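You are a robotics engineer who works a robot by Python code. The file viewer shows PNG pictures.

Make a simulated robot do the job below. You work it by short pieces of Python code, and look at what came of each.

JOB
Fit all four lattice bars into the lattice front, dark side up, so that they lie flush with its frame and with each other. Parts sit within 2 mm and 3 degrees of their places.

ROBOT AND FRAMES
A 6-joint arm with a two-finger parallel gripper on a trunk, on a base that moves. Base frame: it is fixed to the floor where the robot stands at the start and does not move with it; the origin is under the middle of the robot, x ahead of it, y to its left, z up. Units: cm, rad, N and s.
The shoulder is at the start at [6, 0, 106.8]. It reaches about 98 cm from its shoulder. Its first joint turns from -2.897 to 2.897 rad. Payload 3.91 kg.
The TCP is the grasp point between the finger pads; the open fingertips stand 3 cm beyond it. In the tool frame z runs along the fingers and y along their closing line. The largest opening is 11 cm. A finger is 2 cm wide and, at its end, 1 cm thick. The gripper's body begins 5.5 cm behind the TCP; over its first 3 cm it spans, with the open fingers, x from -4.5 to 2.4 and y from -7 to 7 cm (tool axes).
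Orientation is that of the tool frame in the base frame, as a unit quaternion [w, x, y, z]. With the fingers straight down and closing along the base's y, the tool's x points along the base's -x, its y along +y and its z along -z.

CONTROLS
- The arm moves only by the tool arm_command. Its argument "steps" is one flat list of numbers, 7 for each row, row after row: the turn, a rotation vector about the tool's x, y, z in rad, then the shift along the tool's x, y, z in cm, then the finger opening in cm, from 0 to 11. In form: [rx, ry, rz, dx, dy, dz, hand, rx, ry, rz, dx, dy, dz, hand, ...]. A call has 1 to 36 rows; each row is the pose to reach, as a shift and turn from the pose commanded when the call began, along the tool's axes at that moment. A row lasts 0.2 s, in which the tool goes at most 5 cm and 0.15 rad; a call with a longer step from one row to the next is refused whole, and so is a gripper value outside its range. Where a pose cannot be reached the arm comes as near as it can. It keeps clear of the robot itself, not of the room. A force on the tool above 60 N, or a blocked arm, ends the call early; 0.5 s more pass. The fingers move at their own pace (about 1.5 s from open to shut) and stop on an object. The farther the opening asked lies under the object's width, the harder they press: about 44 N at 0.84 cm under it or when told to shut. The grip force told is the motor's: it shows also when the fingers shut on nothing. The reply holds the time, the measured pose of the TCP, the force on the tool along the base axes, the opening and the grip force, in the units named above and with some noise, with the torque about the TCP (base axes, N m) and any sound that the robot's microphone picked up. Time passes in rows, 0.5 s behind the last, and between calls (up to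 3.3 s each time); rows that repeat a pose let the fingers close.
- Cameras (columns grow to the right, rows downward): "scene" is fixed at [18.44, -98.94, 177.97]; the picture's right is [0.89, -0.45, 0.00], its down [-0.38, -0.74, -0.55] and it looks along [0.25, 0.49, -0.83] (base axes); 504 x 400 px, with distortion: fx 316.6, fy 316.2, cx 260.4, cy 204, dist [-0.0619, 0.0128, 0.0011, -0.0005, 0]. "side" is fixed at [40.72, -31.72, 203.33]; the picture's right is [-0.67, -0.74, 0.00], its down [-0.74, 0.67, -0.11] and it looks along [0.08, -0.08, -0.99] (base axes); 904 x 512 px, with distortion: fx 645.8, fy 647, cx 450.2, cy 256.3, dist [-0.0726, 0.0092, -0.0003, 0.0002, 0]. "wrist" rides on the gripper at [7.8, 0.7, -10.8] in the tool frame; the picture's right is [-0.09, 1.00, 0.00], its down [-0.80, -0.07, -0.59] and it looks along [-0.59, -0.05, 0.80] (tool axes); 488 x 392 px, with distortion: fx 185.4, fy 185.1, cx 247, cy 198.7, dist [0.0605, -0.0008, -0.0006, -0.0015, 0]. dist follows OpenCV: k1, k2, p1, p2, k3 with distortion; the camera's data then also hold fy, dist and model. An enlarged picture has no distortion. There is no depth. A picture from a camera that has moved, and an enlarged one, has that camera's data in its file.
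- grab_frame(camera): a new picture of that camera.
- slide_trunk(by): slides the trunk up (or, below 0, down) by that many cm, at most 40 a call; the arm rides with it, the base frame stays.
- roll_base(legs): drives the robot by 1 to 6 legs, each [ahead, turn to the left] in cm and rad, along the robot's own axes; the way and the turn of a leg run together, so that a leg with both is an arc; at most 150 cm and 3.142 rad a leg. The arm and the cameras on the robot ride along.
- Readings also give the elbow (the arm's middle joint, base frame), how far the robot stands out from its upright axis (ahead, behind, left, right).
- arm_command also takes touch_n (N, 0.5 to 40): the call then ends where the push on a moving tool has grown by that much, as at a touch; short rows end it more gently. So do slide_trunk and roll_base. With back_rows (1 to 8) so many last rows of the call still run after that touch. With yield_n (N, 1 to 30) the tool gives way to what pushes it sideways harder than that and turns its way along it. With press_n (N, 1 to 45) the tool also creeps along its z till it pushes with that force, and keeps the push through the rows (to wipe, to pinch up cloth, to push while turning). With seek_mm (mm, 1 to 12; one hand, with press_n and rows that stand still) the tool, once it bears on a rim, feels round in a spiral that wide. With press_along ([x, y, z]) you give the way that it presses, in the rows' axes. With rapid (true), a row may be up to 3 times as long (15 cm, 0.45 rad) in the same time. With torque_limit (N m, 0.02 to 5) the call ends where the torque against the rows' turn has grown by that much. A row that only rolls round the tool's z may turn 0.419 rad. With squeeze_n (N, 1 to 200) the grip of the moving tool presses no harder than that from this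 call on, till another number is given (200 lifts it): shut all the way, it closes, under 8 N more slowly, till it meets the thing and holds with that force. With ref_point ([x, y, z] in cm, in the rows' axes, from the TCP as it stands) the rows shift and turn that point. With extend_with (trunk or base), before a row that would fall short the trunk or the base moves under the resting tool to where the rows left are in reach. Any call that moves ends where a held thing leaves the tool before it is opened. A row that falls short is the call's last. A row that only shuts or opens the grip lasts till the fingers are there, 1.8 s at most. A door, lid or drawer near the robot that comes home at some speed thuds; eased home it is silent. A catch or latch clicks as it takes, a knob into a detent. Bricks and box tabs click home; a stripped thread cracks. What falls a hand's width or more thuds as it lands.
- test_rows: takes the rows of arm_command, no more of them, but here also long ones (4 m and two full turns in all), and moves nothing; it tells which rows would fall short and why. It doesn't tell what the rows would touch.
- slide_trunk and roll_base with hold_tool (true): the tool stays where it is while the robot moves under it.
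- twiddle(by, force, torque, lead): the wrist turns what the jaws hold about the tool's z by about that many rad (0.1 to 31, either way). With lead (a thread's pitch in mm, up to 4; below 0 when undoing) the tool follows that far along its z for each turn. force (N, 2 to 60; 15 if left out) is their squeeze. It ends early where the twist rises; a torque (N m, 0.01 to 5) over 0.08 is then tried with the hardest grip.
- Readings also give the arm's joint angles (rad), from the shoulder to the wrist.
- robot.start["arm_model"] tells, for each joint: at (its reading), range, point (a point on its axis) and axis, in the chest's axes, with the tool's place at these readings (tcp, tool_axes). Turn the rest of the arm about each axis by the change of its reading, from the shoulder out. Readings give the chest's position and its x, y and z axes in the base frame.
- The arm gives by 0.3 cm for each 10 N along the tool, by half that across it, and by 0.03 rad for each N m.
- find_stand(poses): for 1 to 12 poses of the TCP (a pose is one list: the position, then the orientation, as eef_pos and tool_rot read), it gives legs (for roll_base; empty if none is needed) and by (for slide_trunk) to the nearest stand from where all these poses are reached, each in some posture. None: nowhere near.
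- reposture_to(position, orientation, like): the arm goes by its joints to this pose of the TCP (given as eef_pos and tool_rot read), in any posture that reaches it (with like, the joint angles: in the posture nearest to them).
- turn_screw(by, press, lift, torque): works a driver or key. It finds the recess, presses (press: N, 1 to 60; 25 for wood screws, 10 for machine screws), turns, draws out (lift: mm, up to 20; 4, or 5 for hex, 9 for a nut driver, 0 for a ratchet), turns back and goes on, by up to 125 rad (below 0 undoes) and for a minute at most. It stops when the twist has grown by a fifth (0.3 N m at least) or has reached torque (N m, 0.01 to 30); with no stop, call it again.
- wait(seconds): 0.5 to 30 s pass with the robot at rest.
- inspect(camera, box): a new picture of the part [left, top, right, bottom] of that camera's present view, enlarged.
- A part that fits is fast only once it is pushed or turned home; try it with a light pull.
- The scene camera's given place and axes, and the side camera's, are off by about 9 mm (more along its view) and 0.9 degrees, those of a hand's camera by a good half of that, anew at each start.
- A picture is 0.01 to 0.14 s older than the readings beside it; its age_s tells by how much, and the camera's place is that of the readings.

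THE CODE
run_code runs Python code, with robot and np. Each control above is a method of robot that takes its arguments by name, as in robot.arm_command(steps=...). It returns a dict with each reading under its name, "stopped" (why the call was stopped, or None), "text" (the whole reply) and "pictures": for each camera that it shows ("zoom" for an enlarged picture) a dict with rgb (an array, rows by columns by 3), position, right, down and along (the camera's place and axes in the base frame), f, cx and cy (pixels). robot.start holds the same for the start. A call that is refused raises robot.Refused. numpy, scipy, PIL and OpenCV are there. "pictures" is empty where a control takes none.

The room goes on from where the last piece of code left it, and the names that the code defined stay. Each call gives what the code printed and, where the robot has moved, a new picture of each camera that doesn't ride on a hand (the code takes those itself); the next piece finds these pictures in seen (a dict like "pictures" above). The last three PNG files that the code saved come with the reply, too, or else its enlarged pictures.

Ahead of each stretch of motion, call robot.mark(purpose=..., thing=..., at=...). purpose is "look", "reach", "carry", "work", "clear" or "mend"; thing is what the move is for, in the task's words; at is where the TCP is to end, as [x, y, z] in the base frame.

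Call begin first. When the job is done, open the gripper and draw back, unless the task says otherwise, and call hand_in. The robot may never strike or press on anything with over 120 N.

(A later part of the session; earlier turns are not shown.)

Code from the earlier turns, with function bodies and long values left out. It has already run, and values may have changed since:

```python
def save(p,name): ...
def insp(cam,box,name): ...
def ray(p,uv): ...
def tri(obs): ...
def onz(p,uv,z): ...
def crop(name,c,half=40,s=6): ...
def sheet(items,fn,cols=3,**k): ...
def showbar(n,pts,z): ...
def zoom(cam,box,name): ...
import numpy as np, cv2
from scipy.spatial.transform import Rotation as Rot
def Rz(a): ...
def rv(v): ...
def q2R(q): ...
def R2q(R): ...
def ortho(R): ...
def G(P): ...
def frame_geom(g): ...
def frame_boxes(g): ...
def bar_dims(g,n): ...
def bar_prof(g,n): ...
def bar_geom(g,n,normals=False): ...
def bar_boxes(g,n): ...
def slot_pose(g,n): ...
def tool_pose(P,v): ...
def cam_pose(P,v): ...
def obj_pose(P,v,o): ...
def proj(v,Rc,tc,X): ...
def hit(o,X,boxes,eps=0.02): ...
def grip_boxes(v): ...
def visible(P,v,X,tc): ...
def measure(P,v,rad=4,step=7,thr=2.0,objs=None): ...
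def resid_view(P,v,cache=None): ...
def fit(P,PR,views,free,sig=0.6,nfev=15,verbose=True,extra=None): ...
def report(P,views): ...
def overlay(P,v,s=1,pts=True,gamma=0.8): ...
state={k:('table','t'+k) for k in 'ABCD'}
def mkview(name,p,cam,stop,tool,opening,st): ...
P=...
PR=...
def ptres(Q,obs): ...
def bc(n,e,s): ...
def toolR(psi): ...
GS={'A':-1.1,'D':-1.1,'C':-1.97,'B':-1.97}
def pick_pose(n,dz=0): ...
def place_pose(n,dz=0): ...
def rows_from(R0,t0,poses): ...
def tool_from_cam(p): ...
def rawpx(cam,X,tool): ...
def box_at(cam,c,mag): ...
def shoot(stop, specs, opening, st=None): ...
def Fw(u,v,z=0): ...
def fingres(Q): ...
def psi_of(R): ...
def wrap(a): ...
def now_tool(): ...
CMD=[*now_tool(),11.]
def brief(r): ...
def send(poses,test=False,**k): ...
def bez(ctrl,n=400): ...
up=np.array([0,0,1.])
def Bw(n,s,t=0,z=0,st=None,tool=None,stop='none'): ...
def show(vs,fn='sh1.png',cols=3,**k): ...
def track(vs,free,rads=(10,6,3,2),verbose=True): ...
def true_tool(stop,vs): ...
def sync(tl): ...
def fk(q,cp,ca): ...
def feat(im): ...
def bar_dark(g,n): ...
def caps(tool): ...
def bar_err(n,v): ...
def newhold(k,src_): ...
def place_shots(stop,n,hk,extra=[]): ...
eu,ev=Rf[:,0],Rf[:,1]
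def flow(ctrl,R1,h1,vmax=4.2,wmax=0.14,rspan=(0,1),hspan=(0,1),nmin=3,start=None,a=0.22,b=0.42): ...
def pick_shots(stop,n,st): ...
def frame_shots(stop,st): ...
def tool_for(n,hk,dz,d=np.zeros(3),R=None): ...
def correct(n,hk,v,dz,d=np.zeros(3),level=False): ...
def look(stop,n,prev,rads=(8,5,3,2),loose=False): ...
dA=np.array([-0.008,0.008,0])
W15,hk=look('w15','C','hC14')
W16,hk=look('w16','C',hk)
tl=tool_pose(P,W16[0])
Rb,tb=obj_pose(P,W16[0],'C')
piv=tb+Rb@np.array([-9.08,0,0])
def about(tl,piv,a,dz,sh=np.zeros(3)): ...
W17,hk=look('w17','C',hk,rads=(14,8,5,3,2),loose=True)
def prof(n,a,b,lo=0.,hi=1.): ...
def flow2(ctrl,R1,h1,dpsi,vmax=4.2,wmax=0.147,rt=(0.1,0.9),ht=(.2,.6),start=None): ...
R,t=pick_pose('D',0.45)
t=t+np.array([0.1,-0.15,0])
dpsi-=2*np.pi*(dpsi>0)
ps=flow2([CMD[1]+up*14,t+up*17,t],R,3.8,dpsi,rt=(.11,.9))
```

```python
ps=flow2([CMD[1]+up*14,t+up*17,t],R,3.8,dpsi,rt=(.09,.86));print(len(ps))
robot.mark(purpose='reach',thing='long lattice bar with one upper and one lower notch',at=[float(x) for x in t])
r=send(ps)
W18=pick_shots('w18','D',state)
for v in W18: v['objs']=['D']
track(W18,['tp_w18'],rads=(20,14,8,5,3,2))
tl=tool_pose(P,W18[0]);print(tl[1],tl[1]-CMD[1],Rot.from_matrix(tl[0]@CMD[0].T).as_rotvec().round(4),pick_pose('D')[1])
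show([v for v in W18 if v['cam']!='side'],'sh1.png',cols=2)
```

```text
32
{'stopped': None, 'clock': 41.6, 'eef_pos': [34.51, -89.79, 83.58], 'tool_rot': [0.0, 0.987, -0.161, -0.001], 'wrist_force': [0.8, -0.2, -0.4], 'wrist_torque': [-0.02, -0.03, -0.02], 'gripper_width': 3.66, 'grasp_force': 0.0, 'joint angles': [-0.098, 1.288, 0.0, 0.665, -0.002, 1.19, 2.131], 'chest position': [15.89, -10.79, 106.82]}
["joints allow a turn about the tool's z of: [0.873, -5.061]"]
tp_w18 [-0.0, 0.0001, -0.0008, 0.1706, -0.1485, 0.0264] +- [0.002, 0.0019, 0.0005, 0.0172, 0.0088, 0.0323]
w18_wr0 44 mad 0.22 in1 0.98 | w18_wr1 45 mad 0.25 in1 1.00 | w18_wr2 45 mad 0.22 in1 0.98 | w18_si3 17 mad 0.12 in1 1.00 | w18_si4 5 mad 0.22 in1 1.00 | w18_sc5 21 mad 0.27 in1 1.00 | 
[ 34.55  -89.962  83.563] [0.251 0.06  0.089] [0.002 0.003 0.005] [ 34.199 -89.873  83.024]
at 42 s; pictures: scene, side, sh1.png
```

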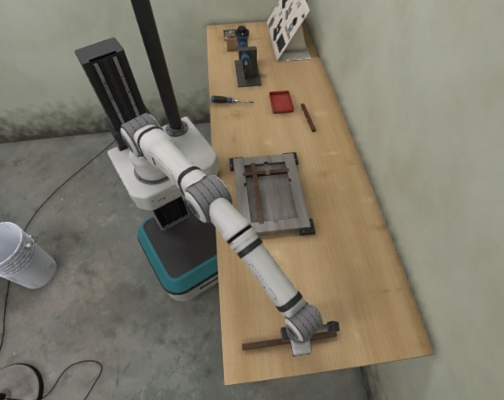

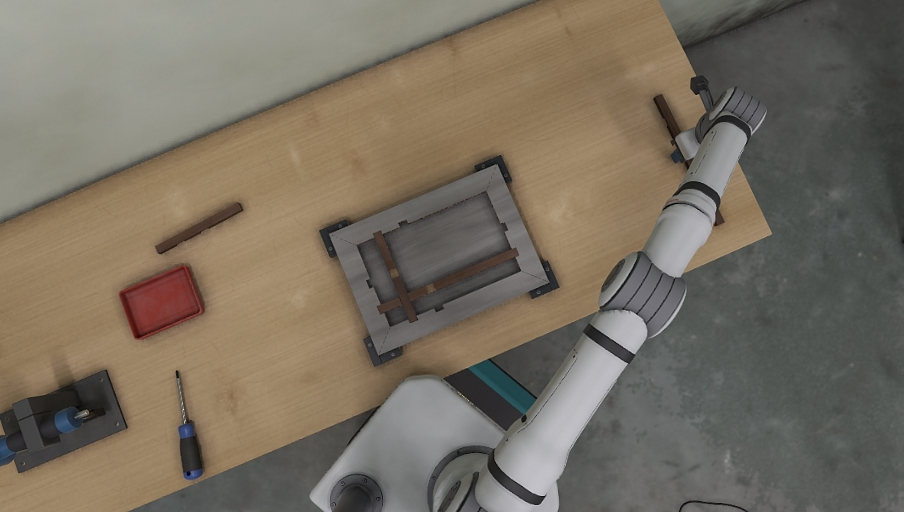

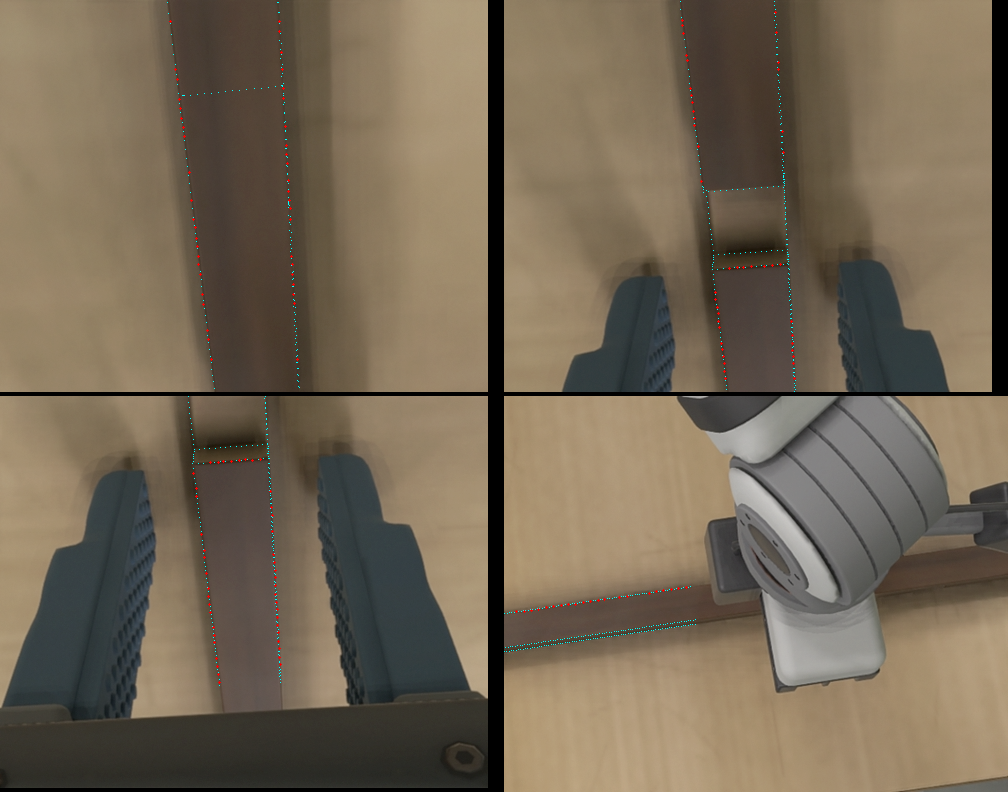

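```python
Rp,tp=pick_pose('D',0.12);d=tp-tl[1];print(d)
t=CMD[1]+d;R=Rz(-0.003)@CMD[0]
r=send([(R,CMD[1]+d*.6,3.4),(R,t,3.0),(R,t,3.0),(R,t,0.)])
P['hD']=np.array([0,0,0,GS['D'],0,2.1]);PR['hD']=(P['hD'].copy(),np.array([.003,.003,.01,.4,.03,.2]))
sth=dict(state,D=('held','hD'))
W19=pick_shots('w19','D',sth)
for v in W19: v['objs']=['D']
track(W19,['tp_w19','hD'],rads=(20,12,8,5,3,2))
tl=tool_pose(P,W19[0]);print(tl[1],tl[1]-CMD[1],Rot.from_matrix(tl[0]@CMD[0].T).as_rotvec().round(4))
Rb,tb=obj_pose(P,W19[0],'D');print(tb,psi_of(Rb),P['tD'],P['zt']+G(P)['h'],Rb[2])
F19=frame_shots('w19',sth)
for v in F19: v['name']+='f'
P['iA2']=P['iA'].copy();PR['iA2']=PR['iA'];state['A']=('in','iA2')
for v in F19: v['state']['A']=state['A']
track(F19,['iA2','iC'],rads=(3,2));bar_err('A',F19[0]);bar_err('C',F19[0])
show([v for v in W19 if v['cam']!='side'],'sh1.png',cols=2);show([F19[0],F19[2]],'sh2.png',cols=1,pts=False)
```

```text
[-0.351  0.09  -0.419]
{'stopped': None, 'clock': 43.0, 'eef_pos': [34.22, -89.83, 83.14], 'tool_rot': [-0.001, 0.987, -0.163, -0.001], 'wrist_force': [0.3, 0.1, -0.3], 'wrist_torque': [0.03, -0.01, -0.02], 'gripper_width': 1.45, 'grasp_force': 43.3, 'joint angles': [-0.094, 1.292, 0.0, 0.668, -0.002, 1.183, 2.133], 'chest position': [15.89, -10.79, 106.82]}
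['mean force: [0.06, 0.02, -0.07]', "joints allow a turn about the tool's z of: [0.873, -5.061]"]
tp_w19 [-0.0, 0.0009, -0.0002, 0.1028, -0.0845, -0.0089] +- [0.002, 0.0018, 0.0012, 0.0189, 0.0171, 0.0441]
hD [-0.0, 0.0012, -0.0012, -1.1924, -0.0026, 2.1226] +- [0.003, 0.0021, 0.0006, 0.0179, 0.0048, 0.0348]
w19_wr0 36 mad 0.32 in1 1.00 | w19_wr1 24 mad 0.29 in1 1.00 | w19_wr2 15 mad 0.30 in1 1.00 | w19_si3 17 mad 0.16 in1 1.00 | w19_si4 4 mad 0.15 in1 1.00 | w19_sc5 15 mad 0.13 in1 1.00 | 
[ 34.288 -89.957  83.122] [ 0.34  -0.024  0.067] [0.002 0.001 0.002]
[ 33.157 -89.568  81.001] 2.814130188858568 [ 33.157 -89.521   2.816] [81.007] [ 0.    -0.001  1.   ]
iA2 [-0.0, 0.0001, 0.0006, -0.0121, 0.013, -0.0031] +- [0.002, 0.001, 0.0005, 0.0048, 0.0042, 0.0285]
iC [-0.0, 0.0, 0.0032, 0.0007, 0.0171, -0.0389] +- [0.002, 0.001, 0.0009, 0.0049, 0.0049, 0.0221]
w19_si0f 301 mad 0.27 in1 0.97 | w19_si1f 188 mad 0.15 in1 1.00 | w19_si2f 238 mad 0.20 in1 1.00 | w19_sc3f 244 mad 0.12 in1 1.00 | w19_sc4f 206 mad 0.14 in1 1.00 | 
A err (along,across,up): notch end [-0.012  0.005 -0.002] mid [-0.012  0.013 -0.003] far end [-0.012  0.021 -0.004] rot [-0.     0.     0.001]
C err (along,across,up): notch end [ 0.017 -0.03  -0.039] mid [ 0.017 -0.001 -0.039] far end [ 0.017  0.028 -0.039] rot [-0.     0.     0.003]
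at 43 s; pictures: scene, side, sh1.png, sh2.png
```

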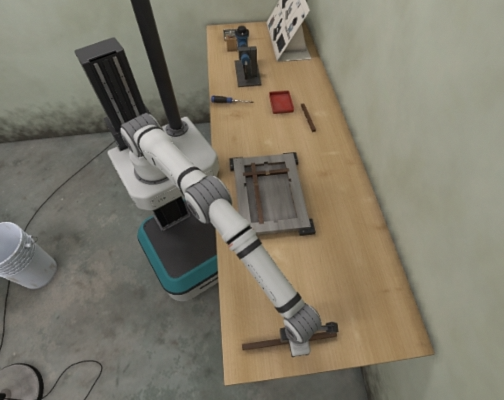

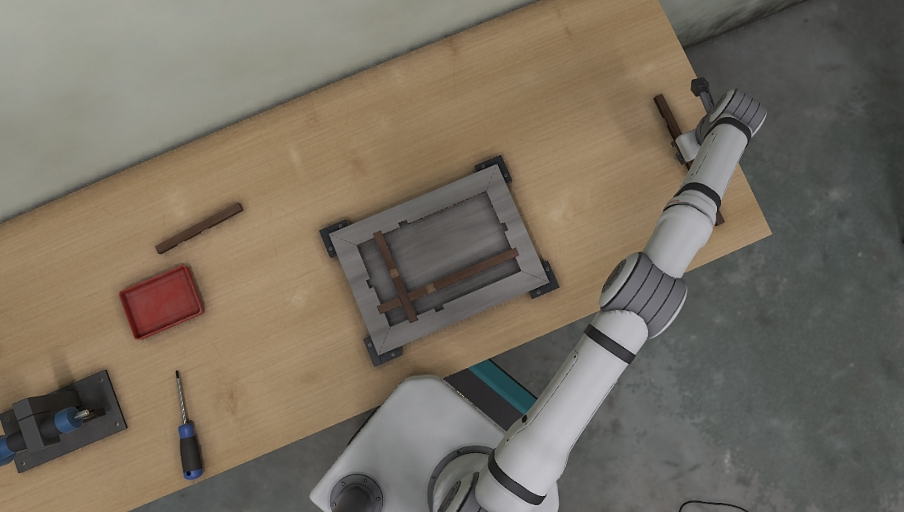

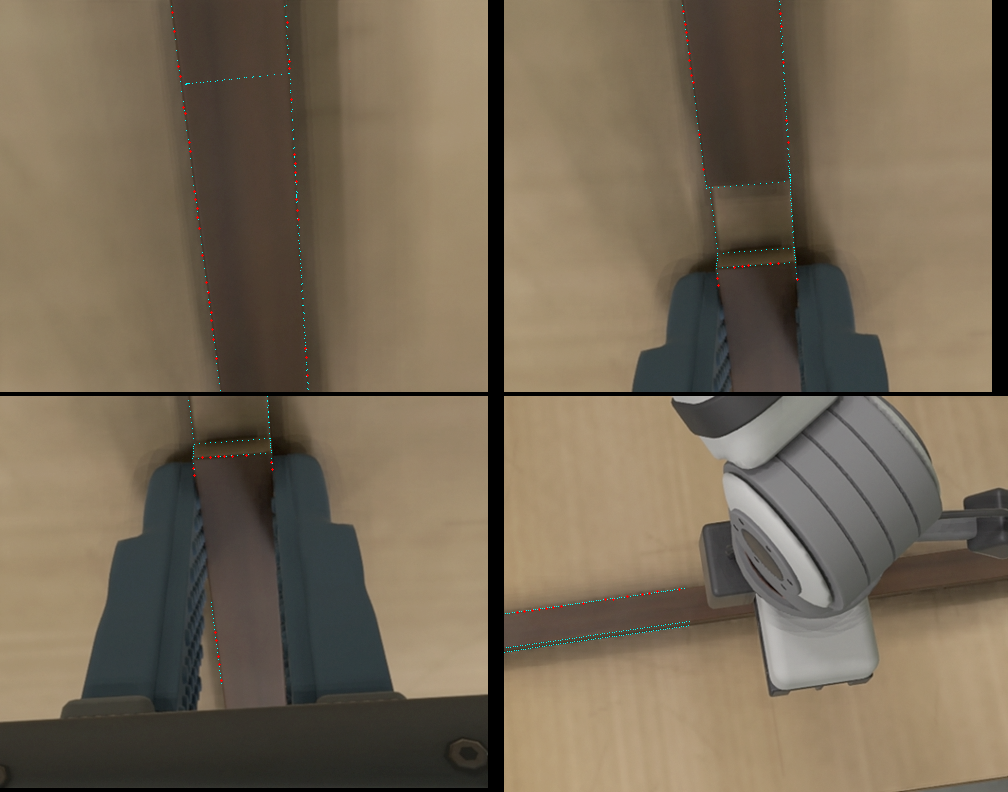

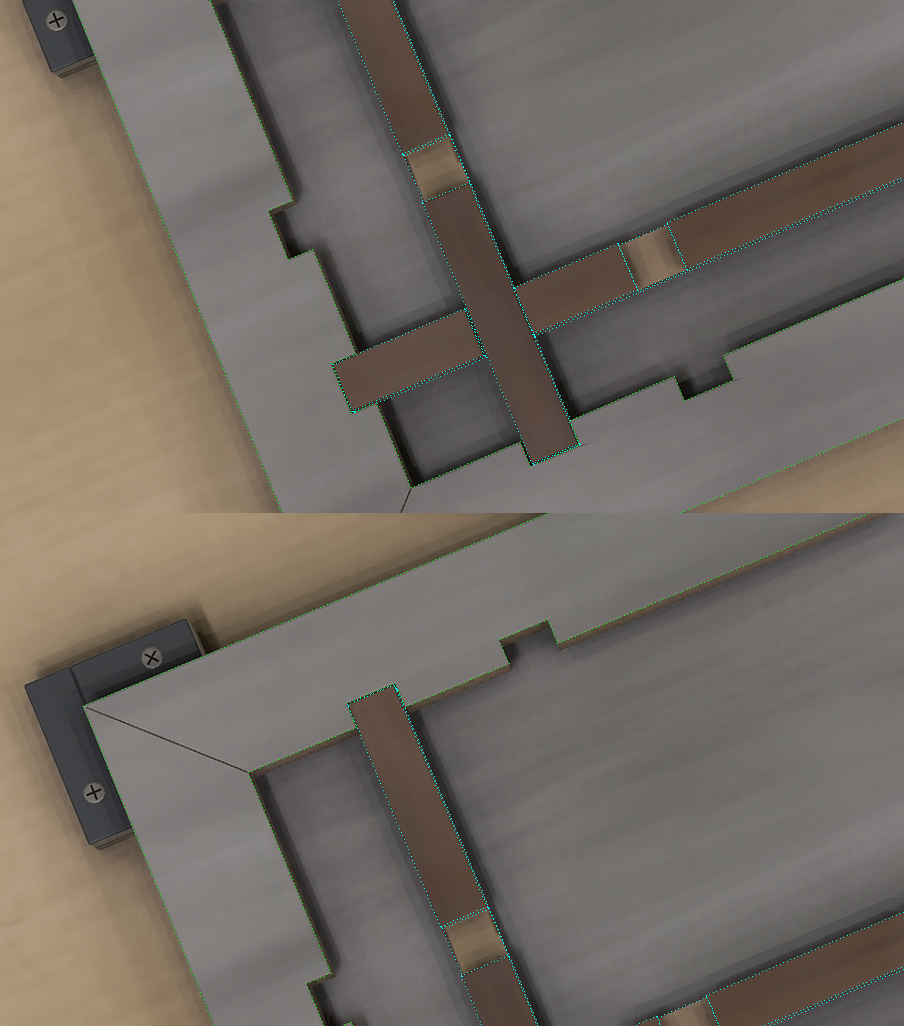

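```python
P['hD0']=P['hD'].copy();P['hD0'][1]=0.0
R,t=tool_for('D','hD0',1.7);t=t-np.array([0.03,0.03,0.05])
dpsi=wrap(psi_of(R)-psi_of(CMD[0]))
ps=flow2([CMD[1]+up*12,t+up*10,t],R,0.,dpsi,vmax=4.0,rt=(.12,.8))
print(len(ps),dpsi,send(ps,test=True)['text'])
robot.mark(purpose='carry',thing='long lattice bar with one upper and one lower notch',at=[float(x) for x in tool_for('D','hD0',0)[1]])
r=send(ps)
W20,hk=look('w20','D','hD0',rads=(14,8,5,3,2))
show([v for v in W20 if v['cam']!='side'],cols=4);show([v for v in W20 if v['cam']=='side'],'sh2.png',cols=1)
```

```text
23 1.5635587886471116 every row is in reach
{'stopped': None, 'clock': 47.9, 'eef_pos': [52.65, -38.91, 86.63], 'tool_rot': [-0.002, 0.816, 0.579, 0.002], 'wrist_force': [-0.8, -0.5, 0.0], 'wrist_torque': [0.03, -0.03, 0.02], 'gripper_width': 1.45, 'grasp_force': 43.8, 'joint angles': [-0.874, 0.534, 0.0, 2.183, 0.007, 0.426, 1.347], 'chest position': [15.9, -10.77, 106.82]}
["joints allow a turn about the tool's z of: [1.571, -4.363]"]
D err (along,across,up): notch end [-0.048  0.121  1.782] mid [-0.048  0.132  1.729] far end [-0.049  0.143  1.677] rot [0.    0.004 0.001]
[ 0.001  0.002 -0.001 -1.187 -0.004  2.135]
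w20_wr0 79 mad 0.26 in1 1.00 | w20_wr1 53 mad 0.22 in1 1.00 | w20_wr2 149 mad 0.14 in1 0.95 | w20_wr3 118 mad 0.30 in1 0.99 | w20_wr4 54 mad 0.13 in1 0.98 | w20_wr5 37 mad 0.35 in1 1.00 | w20_si6 84 mad 0.43 in1 1.00 | w20_si7 140 mad 0.18 in1 0.99 | w20_sc8 263 mad 0.13 in1 1.00 | 
true-cmd [0.169 0.02  0.094] [0.002 0.    0.   ]
at 48 s; pictures: scene, side, sh2.png
```

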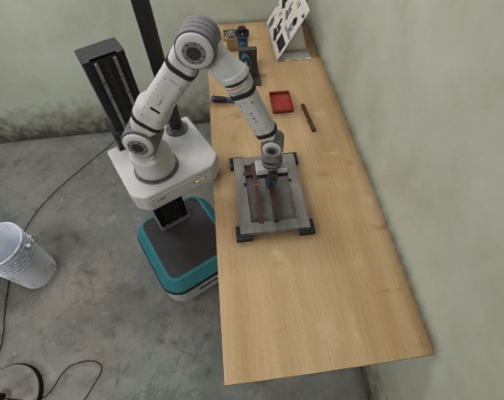

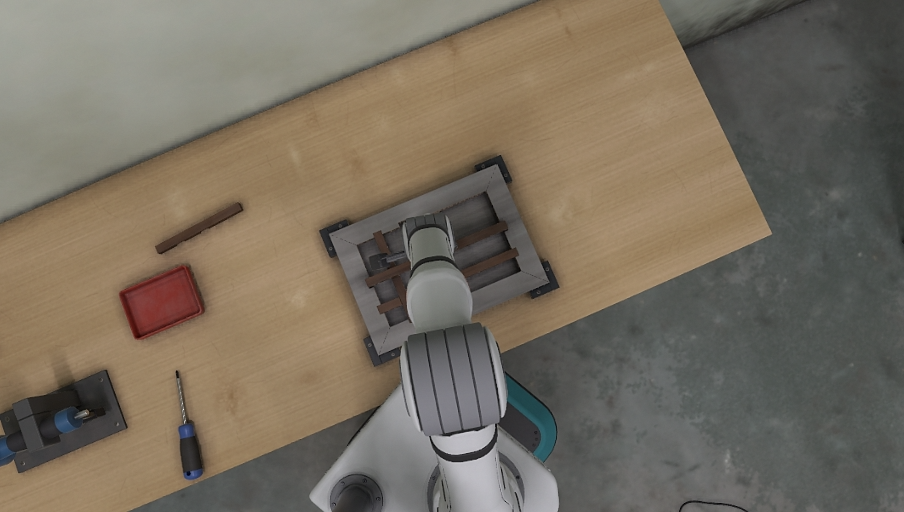

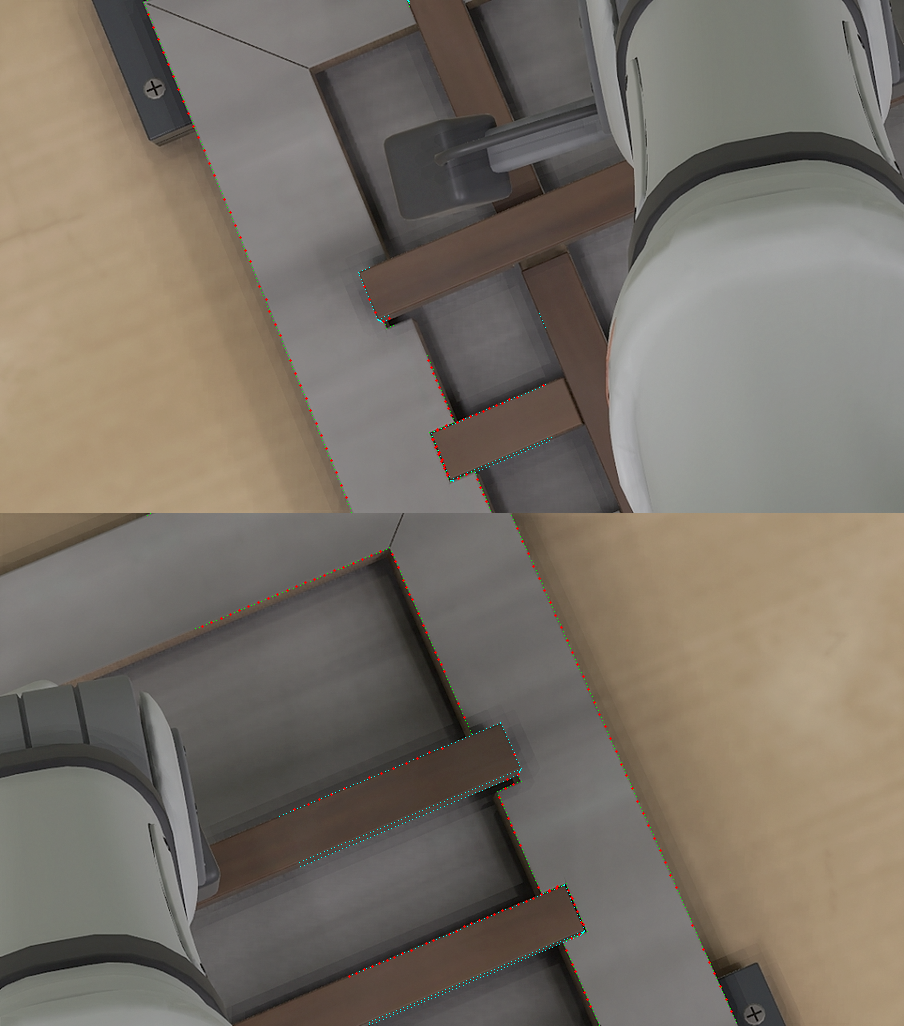

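```python
tl=tool_pose(P,W20[0]);sync(tl)
t=tl[1]+0.035*eu-0.115*ev-up*0.2
r=send(flow([t],tl[0],0,nmin=3))
W21,hk=look('w21','D',hk)
show([v for v in W21 if v['cam']=='side'],'sh2.png',cols=1,pts=False)
```

```text
{'stopped': None, 'clock': 48.9, 'eef_pos': [52.67, -38.91, 86.45], 'tool_rot': [-0.001, 0.816, 0.579, 0.001], 'wrist_force': [0.5, 0.0, -0.4], 'wrist_torque': [-0.02, 0.01, -0.04], 'gripper_width': 1.45, 'grasp_force': 44.4, 'joint angles': [-0.874, 0.539, 0.0, 2.187, 0.005, 0.417, 1.346], 'chest position': [15.9, -10.76, 106.82]}
["joints allow a turn about the tool's z of: [1.571, -4.363]"]
D err (along,across,up): notch end [0.016 0.002 1.495] mid [0.016 0.014 1.459] far end [0.016 0.026 1.424] rot [-0.001  0.003  0.001]
[-0.     0.001 -0.001 -1.207 -0.008  2.174]
w21_wr0 82 mad 0.27 in1 1.00 | w21_wr1 57 mad 0.26 in1 0.96 | w21_wr2 134 mad 0.17 in1 0.99 | w21_wr3 112 mad 0.30 in1 1.00 | w21_wr4 49 mad 0.09 in1 0.96 | w21_wr5 50 mad 0.42 in1 1.00 | w21_si6 84 mad 0.43 in1 0.99 | w21_si7 143 mad 0.20 in1 1.00 | w21_sc8 264 mad 0.12 in1 0.99 | 
true-cmd [-0.003 -0.008 -0.031] [-0.    -0.001  0.   ]
at 49 s; pictures: scene, side, sh2.png
```

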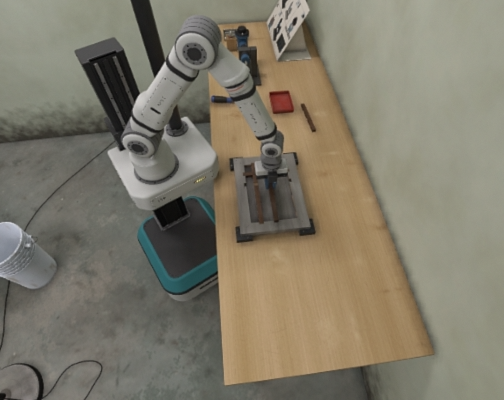

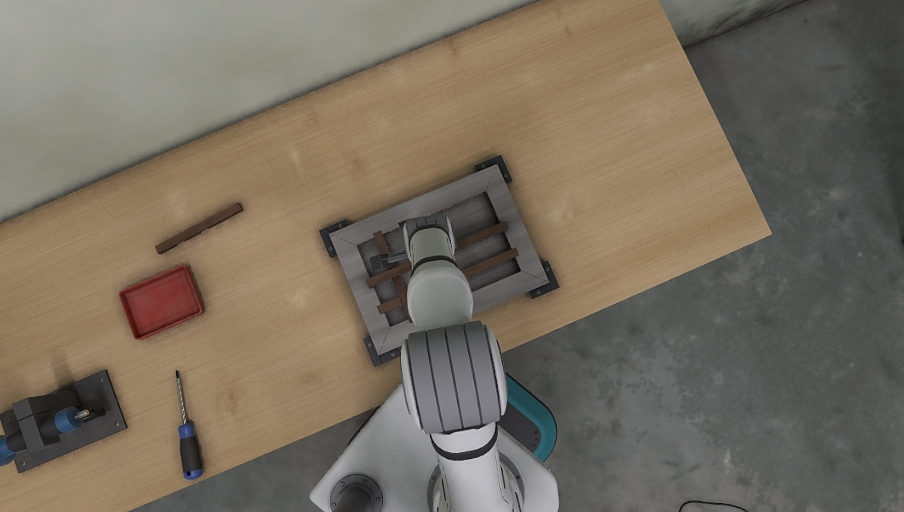

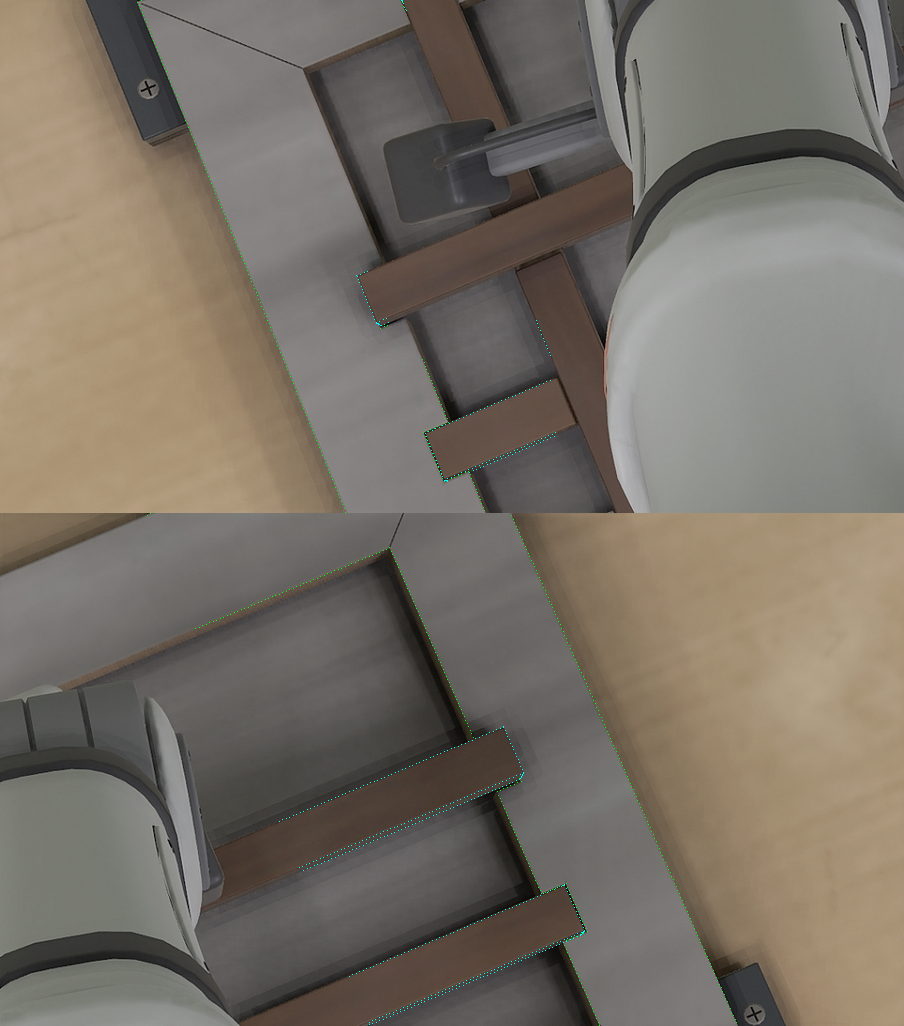

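```python
tl=tool_pose(P,W21[0]);sync(tl)
t=tl[1]-0.01*eu-0.01*ev
r=send([(tl[0],t-up*d,0.) for d in (.1,.22,.38,.58,.8,1.05,1.3,1.5,1.62)],touch_n=6)
W22,hk=look('w22','D',hk,rads=(14,8,5,3,2),loose=True)
show([v for v in W22 if v['cam']=='side'],'sh2.png',cols=1,pts=False);show([W22[i] for i in (0,1,2,8)],cols=2,pts=False)
```

```text
{'stopped': None, 'clock': 51.0, 'eef_pos': [52.58, -38.91, 84.93], 'tool_rot': [0.0, 0.816, 0.578, -0.001], 'wrist_force': [-0.8, -2.6, 1.3], 'wrist_torque': [-0.2, 0.08, -0.05], 'gripper_width': 1.45, 'grasp_force': 44.2, 'joint angles': [-0.878, 0.574, 0.0, 2.187, -0.005, 0.38, 1.36], 'chest position': [15.87, -10.78, 106.83]}
["joints allow a turn about the tool's z of: [1.571, -4.363]"]
D err (along,across,up): notch end [-0.045  0.002  0.065] mid [-0.045  0.     0.036] far end [-0.045 -0.001  0.007] rot [-0.     0.002 -0.   ]
[ 0.     0.003 -0.001 -1.182 -0.006  2.122]
w22_wr0 97 mad 0.23 in1 0.99 | w22_wr1 58 mad 0.24 in1 1.00 | w22_wr2 133 mad 0.21 in1 0.94 | w22_wr3 125 mad 0.25 in1 0.99 | w22_wr4 43 mad 0.09 in1 0.93 | w22_wr5 41 mad 0.35 in1 1.00 | w22_si6 90 mad 0.48 in1 0.99 | w22_si7 158 mad 0.39 in1 1.00 | w22_sc8 244 mad 0.14 in1 0.99 | 
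true-cmd [0.007 0.033 0.141] [-0.003  0.001 -0.001]
at 51 s; pictures: scene, side, sh2.png, sh1.png
```

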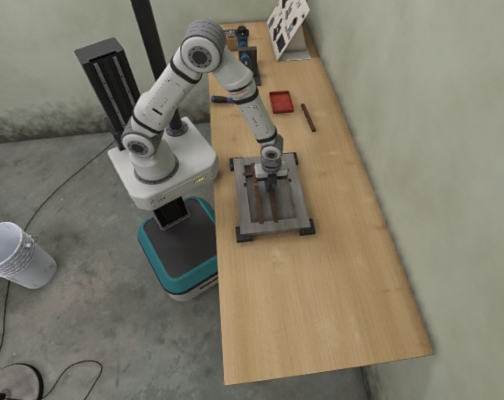

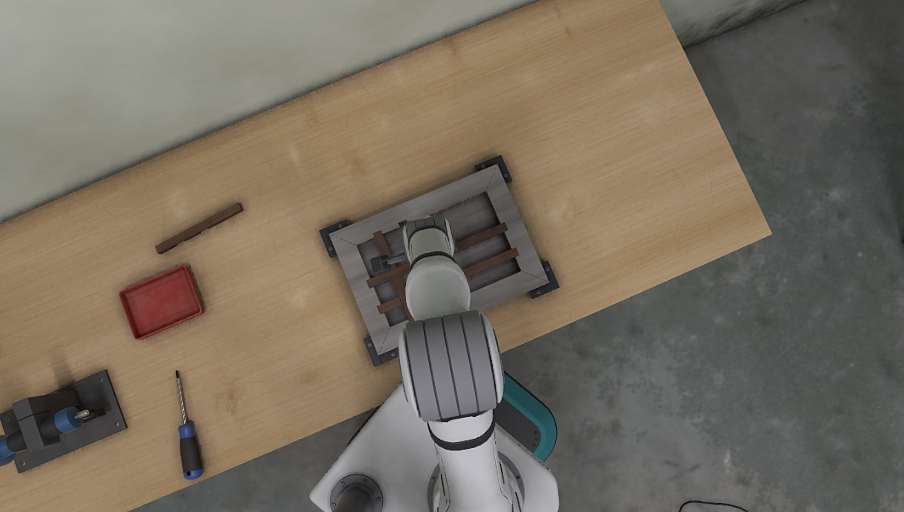

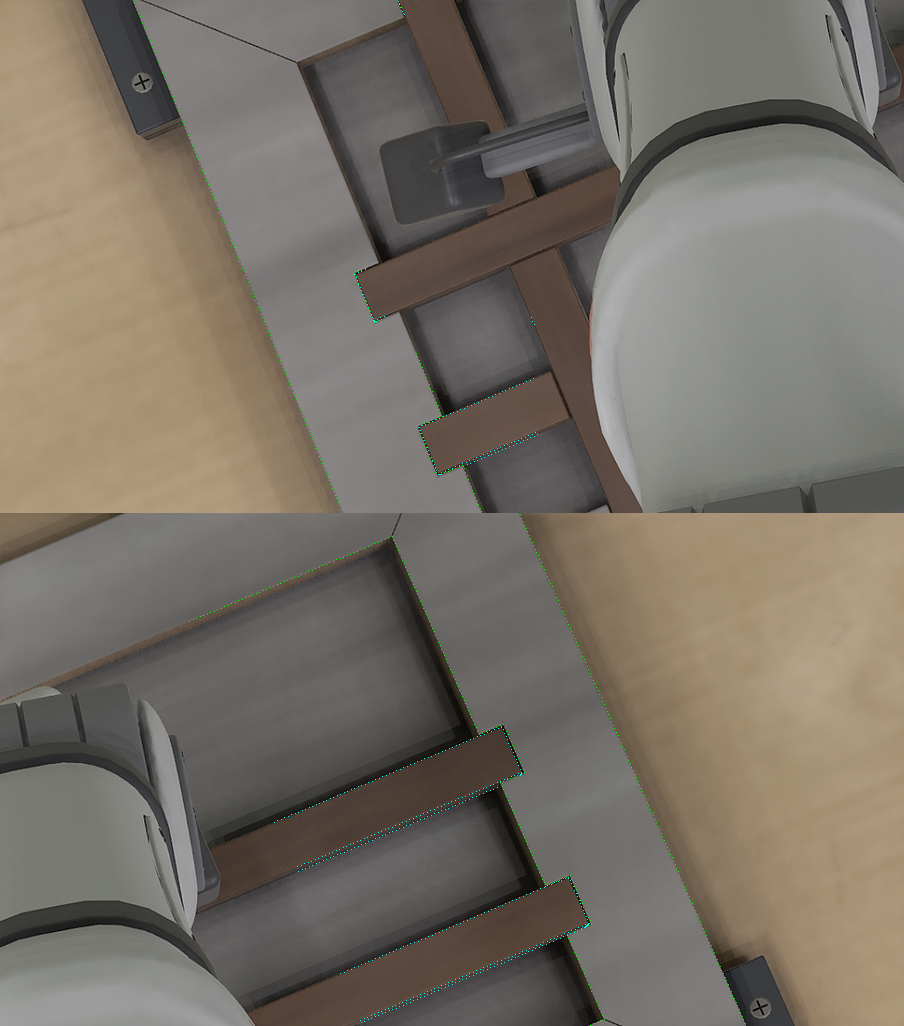

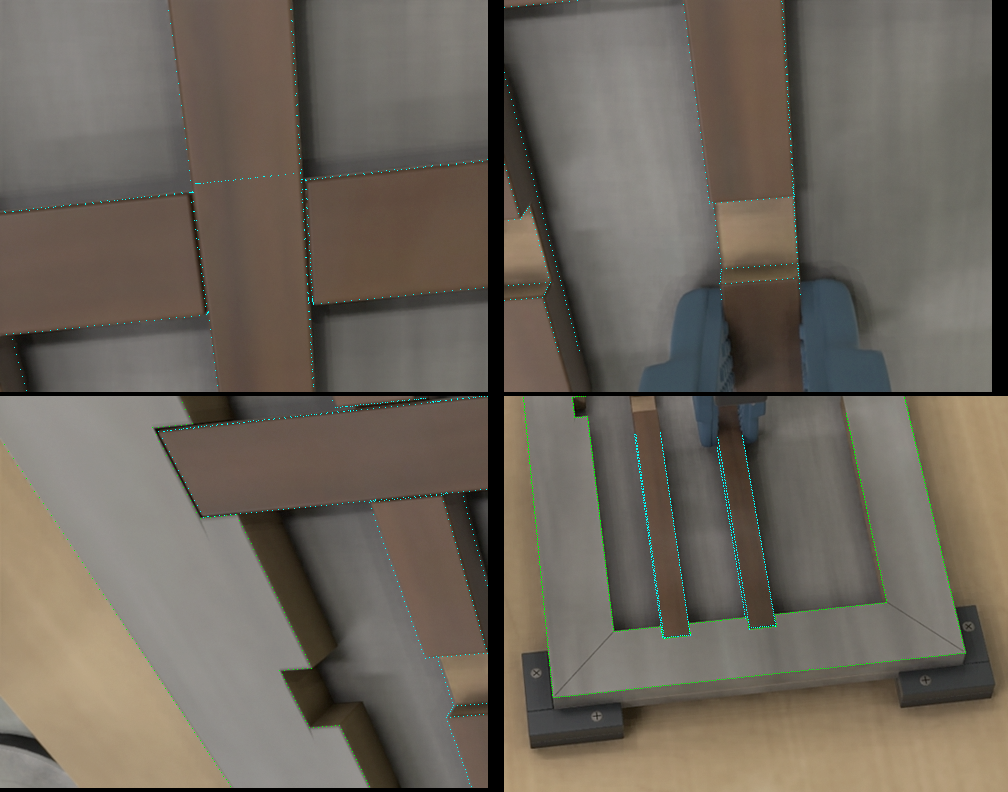

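```python
robot.mark(purpose='clear',thing='long lattice bar with one upper and one lower notch',at=[float(x) for x in CMD[1]+0.05*eu])
r=send([(CMD[0],CMD[1]+0.05*eu,0.),(CMD[0],CMD[1]+0.05*eu,3.2)])
state['D']=('in','iD');P['iD']=np.array([0,0,0,-0.03,0.0,-0.03]);PR['iD']=PR['iA']
R,t=pick_pose('B',0.25)
dpsi=wrap(psi_of(R)-psi_of(CMD[0]));print(dpsi)
ps=flow2([CMD[1]+up*12,t+up*15,t],R,3.8,dpsi,rt=(.15,.8))
print(len(ps),send(ps,test=True)['text'])
robot.mark(purpose='reach',thing='short lattice bar with two lower notches',at=[float(x) for x in t])
r=send(ps)
W23=pick_shots('w23','B',state)
for v in W23: v['objs']=['B']
track(W23,['tp_w23'],rads=(20,14,8,5,3,2))
tl=tool_pose(P,W23[0]);print(tl[1],tl[1]-CMD[1],Rot.from_matrix(tl[0]@CMD[0].T).as_rotvec().round(4),pick_pose('B')[1])
F23=frame_shots('w23',state)
for v in F23: v['name']+='f'
track(F23,['iA2','iC','iD'],rads=(3,2),verbose=False);[bar_err(n,F23[0]) for n in 'ACD']
show([v for v in W23 if v['cam']!='side'],'sh1.png',cols=2);show([F23[3],F23[4]],'sh2.png',cols=2,pts=False)
```

```text
{'stopped': None, 'clock': 51.7, 'eef_pos': [52.62, -38.89, 84.66], 'tool_rot': [0.0, 0.816, 0.578, -0.001], 'wrist_force': [-0.9, -1.4, 0.1], 'wrist_torque': [-0.02, -0.02, -0.02], 'gripper_width': 3.15, 'grasp_force': 0.1, 'joint angles': [-0.878, 0.576, 0.0, 2.187, -0.007, 0.377, 1.361], 'chest position': [15.89, -10.76, 106.82]}
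["joints allow a turn about the tool's z of: [1.571, -4.363]"]
0.09040075125187208
20 every row is in reach
{'stopped': None, 'clock': 56.0, 'eef_pos': [87.69, -7.46, 83.32], 'tool_rot': [0.001, 0.788, 0.616, 0.0], 'wrist_force': [0.2, 0.2, -0.1], 'wrist_torque': [-0.03, 0.01, 0.0], 'gripper_width': 3.77, 'grasp_force': 0.0, 'joint angles': [-1.559, 1.147, 0.0, 0.97, 0.0, 1.023, 1.943], 'chest position': [15.89, -10.75, 106.82]}
["joints allow a turn about the tool's z of: [1.047, -4.887]"]
tp_w23 [0.0002, 0.0, -0.0014, 0.0716, 0.1937, 0.0113] +- [0.002, 0.002, 0.0007, 0.0063, 0.0083, 0.0353]
w23_wr0 38 mad 0.15 in1 1.00 | w23_wr1 48 mad 0.24 in1 1.00 | w23_wr2 34 mad 0.34 in1 0.97 | w23_si3 17 mad 0.13 in1 1.00 | w23_si4 16 mad 0.21 in1 1.00 | w23_sc5 16 mad 0.16 in1 1.00 | 
[87.761 -7.532 83.311] [-0.019  0.222  0.037] [ 0.001 -0.002  0.004] [87.78  -7.754 83.024]
A err (along,across,up): notch end [-0.021  0.014 -0.001] mid [-0.021  0.015 -0.001] far end [-0.021  0.017 -0.001] rot [0. 0. 0.]
C err (along,across,up): notch end [-0.022 -0.012 -0.005] mid [-0.022  0.005 -0.003] far end [-0.022  0.021 -0.001] rot [-0.    -0.     0.002]
D err (along,across,up): notch end [-0.027 -0.008 -0.026] mid [-0.027 -0.007 -0.034] far end [-0.027 -0.007 -0.041] rot [0.    0.001 0.   ]
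at 56 s; pictures: scene, side, sh1.png, sh2.png
```

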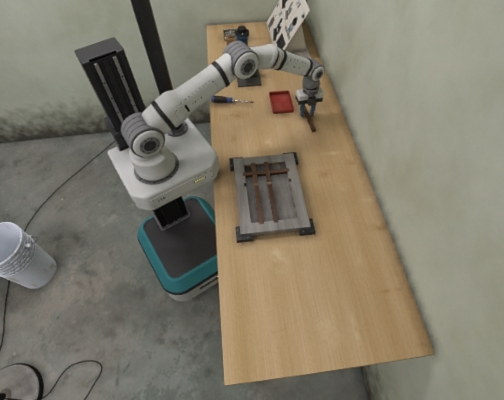

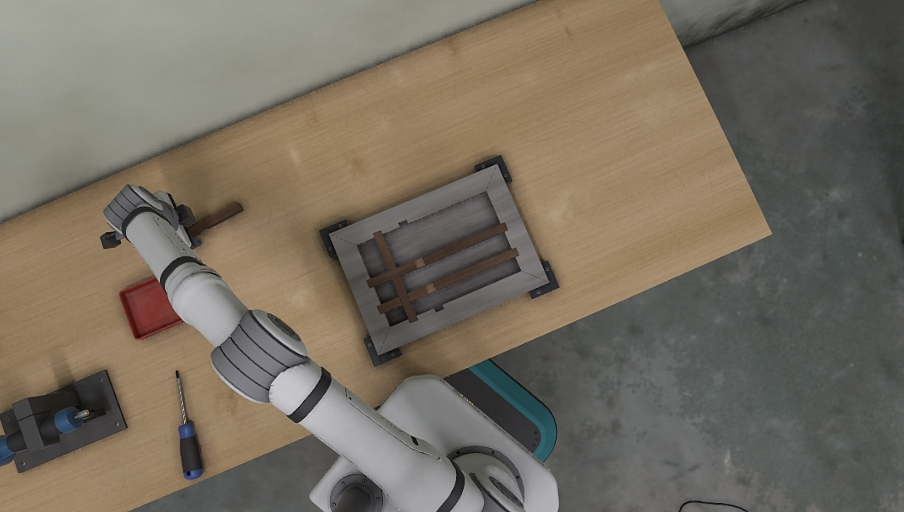

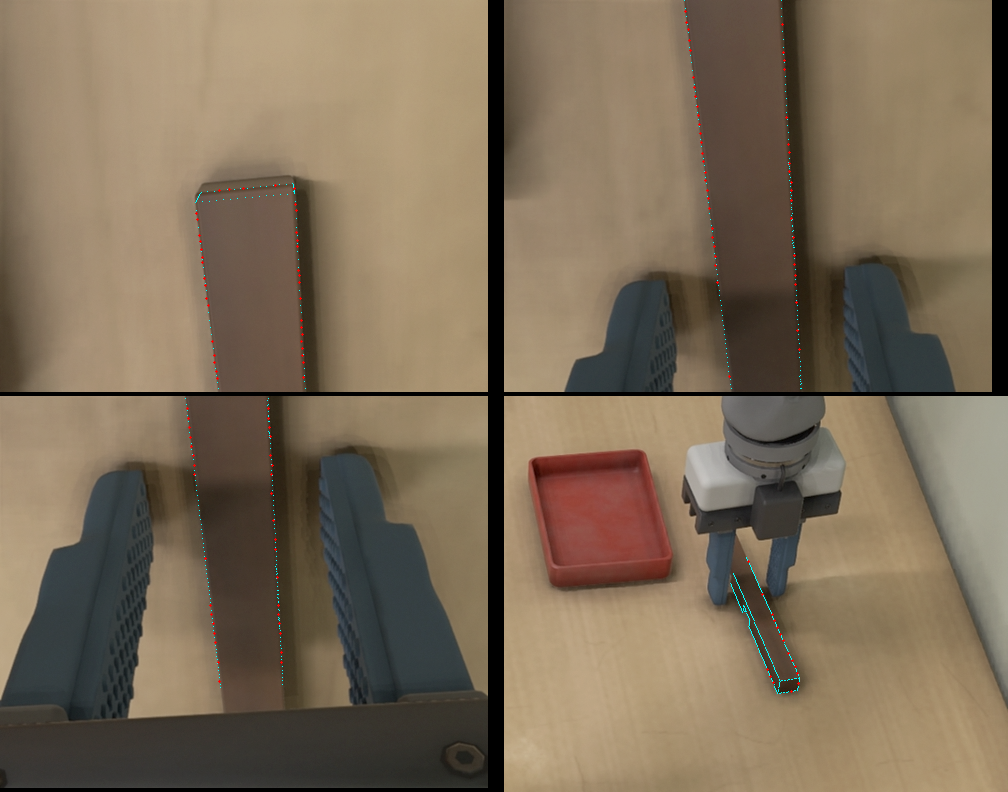

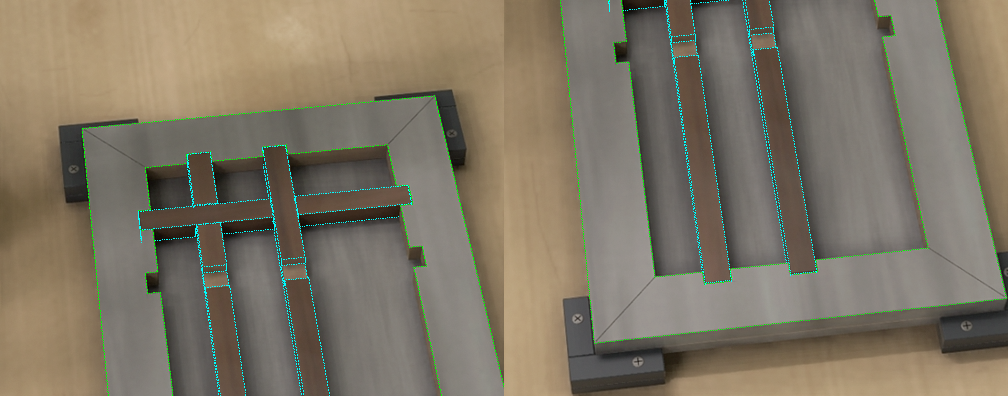

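```python
t=CMD[1]+np.array([0.0,-0.1,-0.17]);R=Rz(-0.002)@CMD[0]
r=send([(R,t,3.3),(R,t,2.9),(R,t,0.)])
P['hB']=np.array([0,0,0,GS['B'],0,2.12]);PR['hB']=(P['hB'].copy(),np.array([.003,.003,.01,.4,.03,.2]))
sth=dict(state,B=('held','hB'))
W24=pick_shots('w24','B',sth)
for v in W24: v['objs']=['B']
track(W24,['tp_w24','hB'],rads=(12,8,5,3,2))
tl=tool_pose(P,W24[0]);print(tl[1],tl[1]-CMD[1],Rot.from_matrix(tl[0]@CMD[0].T).as_rotvec().round(4))
Rb,tb=obj_pose(P,W24[0],'B');print(tb,psi_of(Rb),P['tB'],P['zt']+G(P)['h'],Rb[2])
show([v for v in W24 if v['cam']!='side'],'sh1.png',cols=2)
```

```text
{'stopped': None, 'clock': 57.1, 'eef_pos': [87.8, -7.7, 83.16], 'tool_rot': [0.001, 0.788, 0.616, 0.0], 'wrist_force': [-0.8, -0.3, 1.1], 'wrist_torque': [-0.06, 0.0, 0.02], 'gripper_width': 1.45, 'grasp_force': 43.7, 'joint angles': [-1.555, 1.15, 0.0, 0.967, 0.0, 1.023, 1.939], 'chest position': [15.89, -10.76, 106.83]}
['mean force: [0.25, -0.09, 0.3]', "joints allow a turn about the tool's z of: [1.047, -4.887]"]
tp_w24 [-0.0001, -0.0003, -0.0005, 0.0188, 0.0007, 0.0811] +- [0.002, 0.002, 0.0017, 0.0462, 0.073, 0.0813]
hB [0.0005, -0.0006, -0.004, -2.0121, -0.0118, 2.1313] +- [0.0029, 0.0027, 0.0008, 0.0056, 0.0058, 0.036]
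w24_wr0 45 mad 0.22 in1 1.00 | w24_wr1 43 mad 0.17 in1 1.00 | w24_wr2 13 mad 0.37 in1 1.00 | w24_si3 15 mad 0.20 in1 1.00 | w24_si4 14 mad 0.15 in1 1.00 | w24_sc5 15 mad 0.12 in1 1.00 | 
[87.779 -7.832 83.145] [-0.001  0.022  0.041] [-0.    -0.002  0.005]
[87.29  -9.783 81.013] -1.8169198946871998 [87.302 -9.665 -1.816] [81.007] [0.    0.003 1.   ]
at 57 s; pictures: scene, side, sh1.png
```

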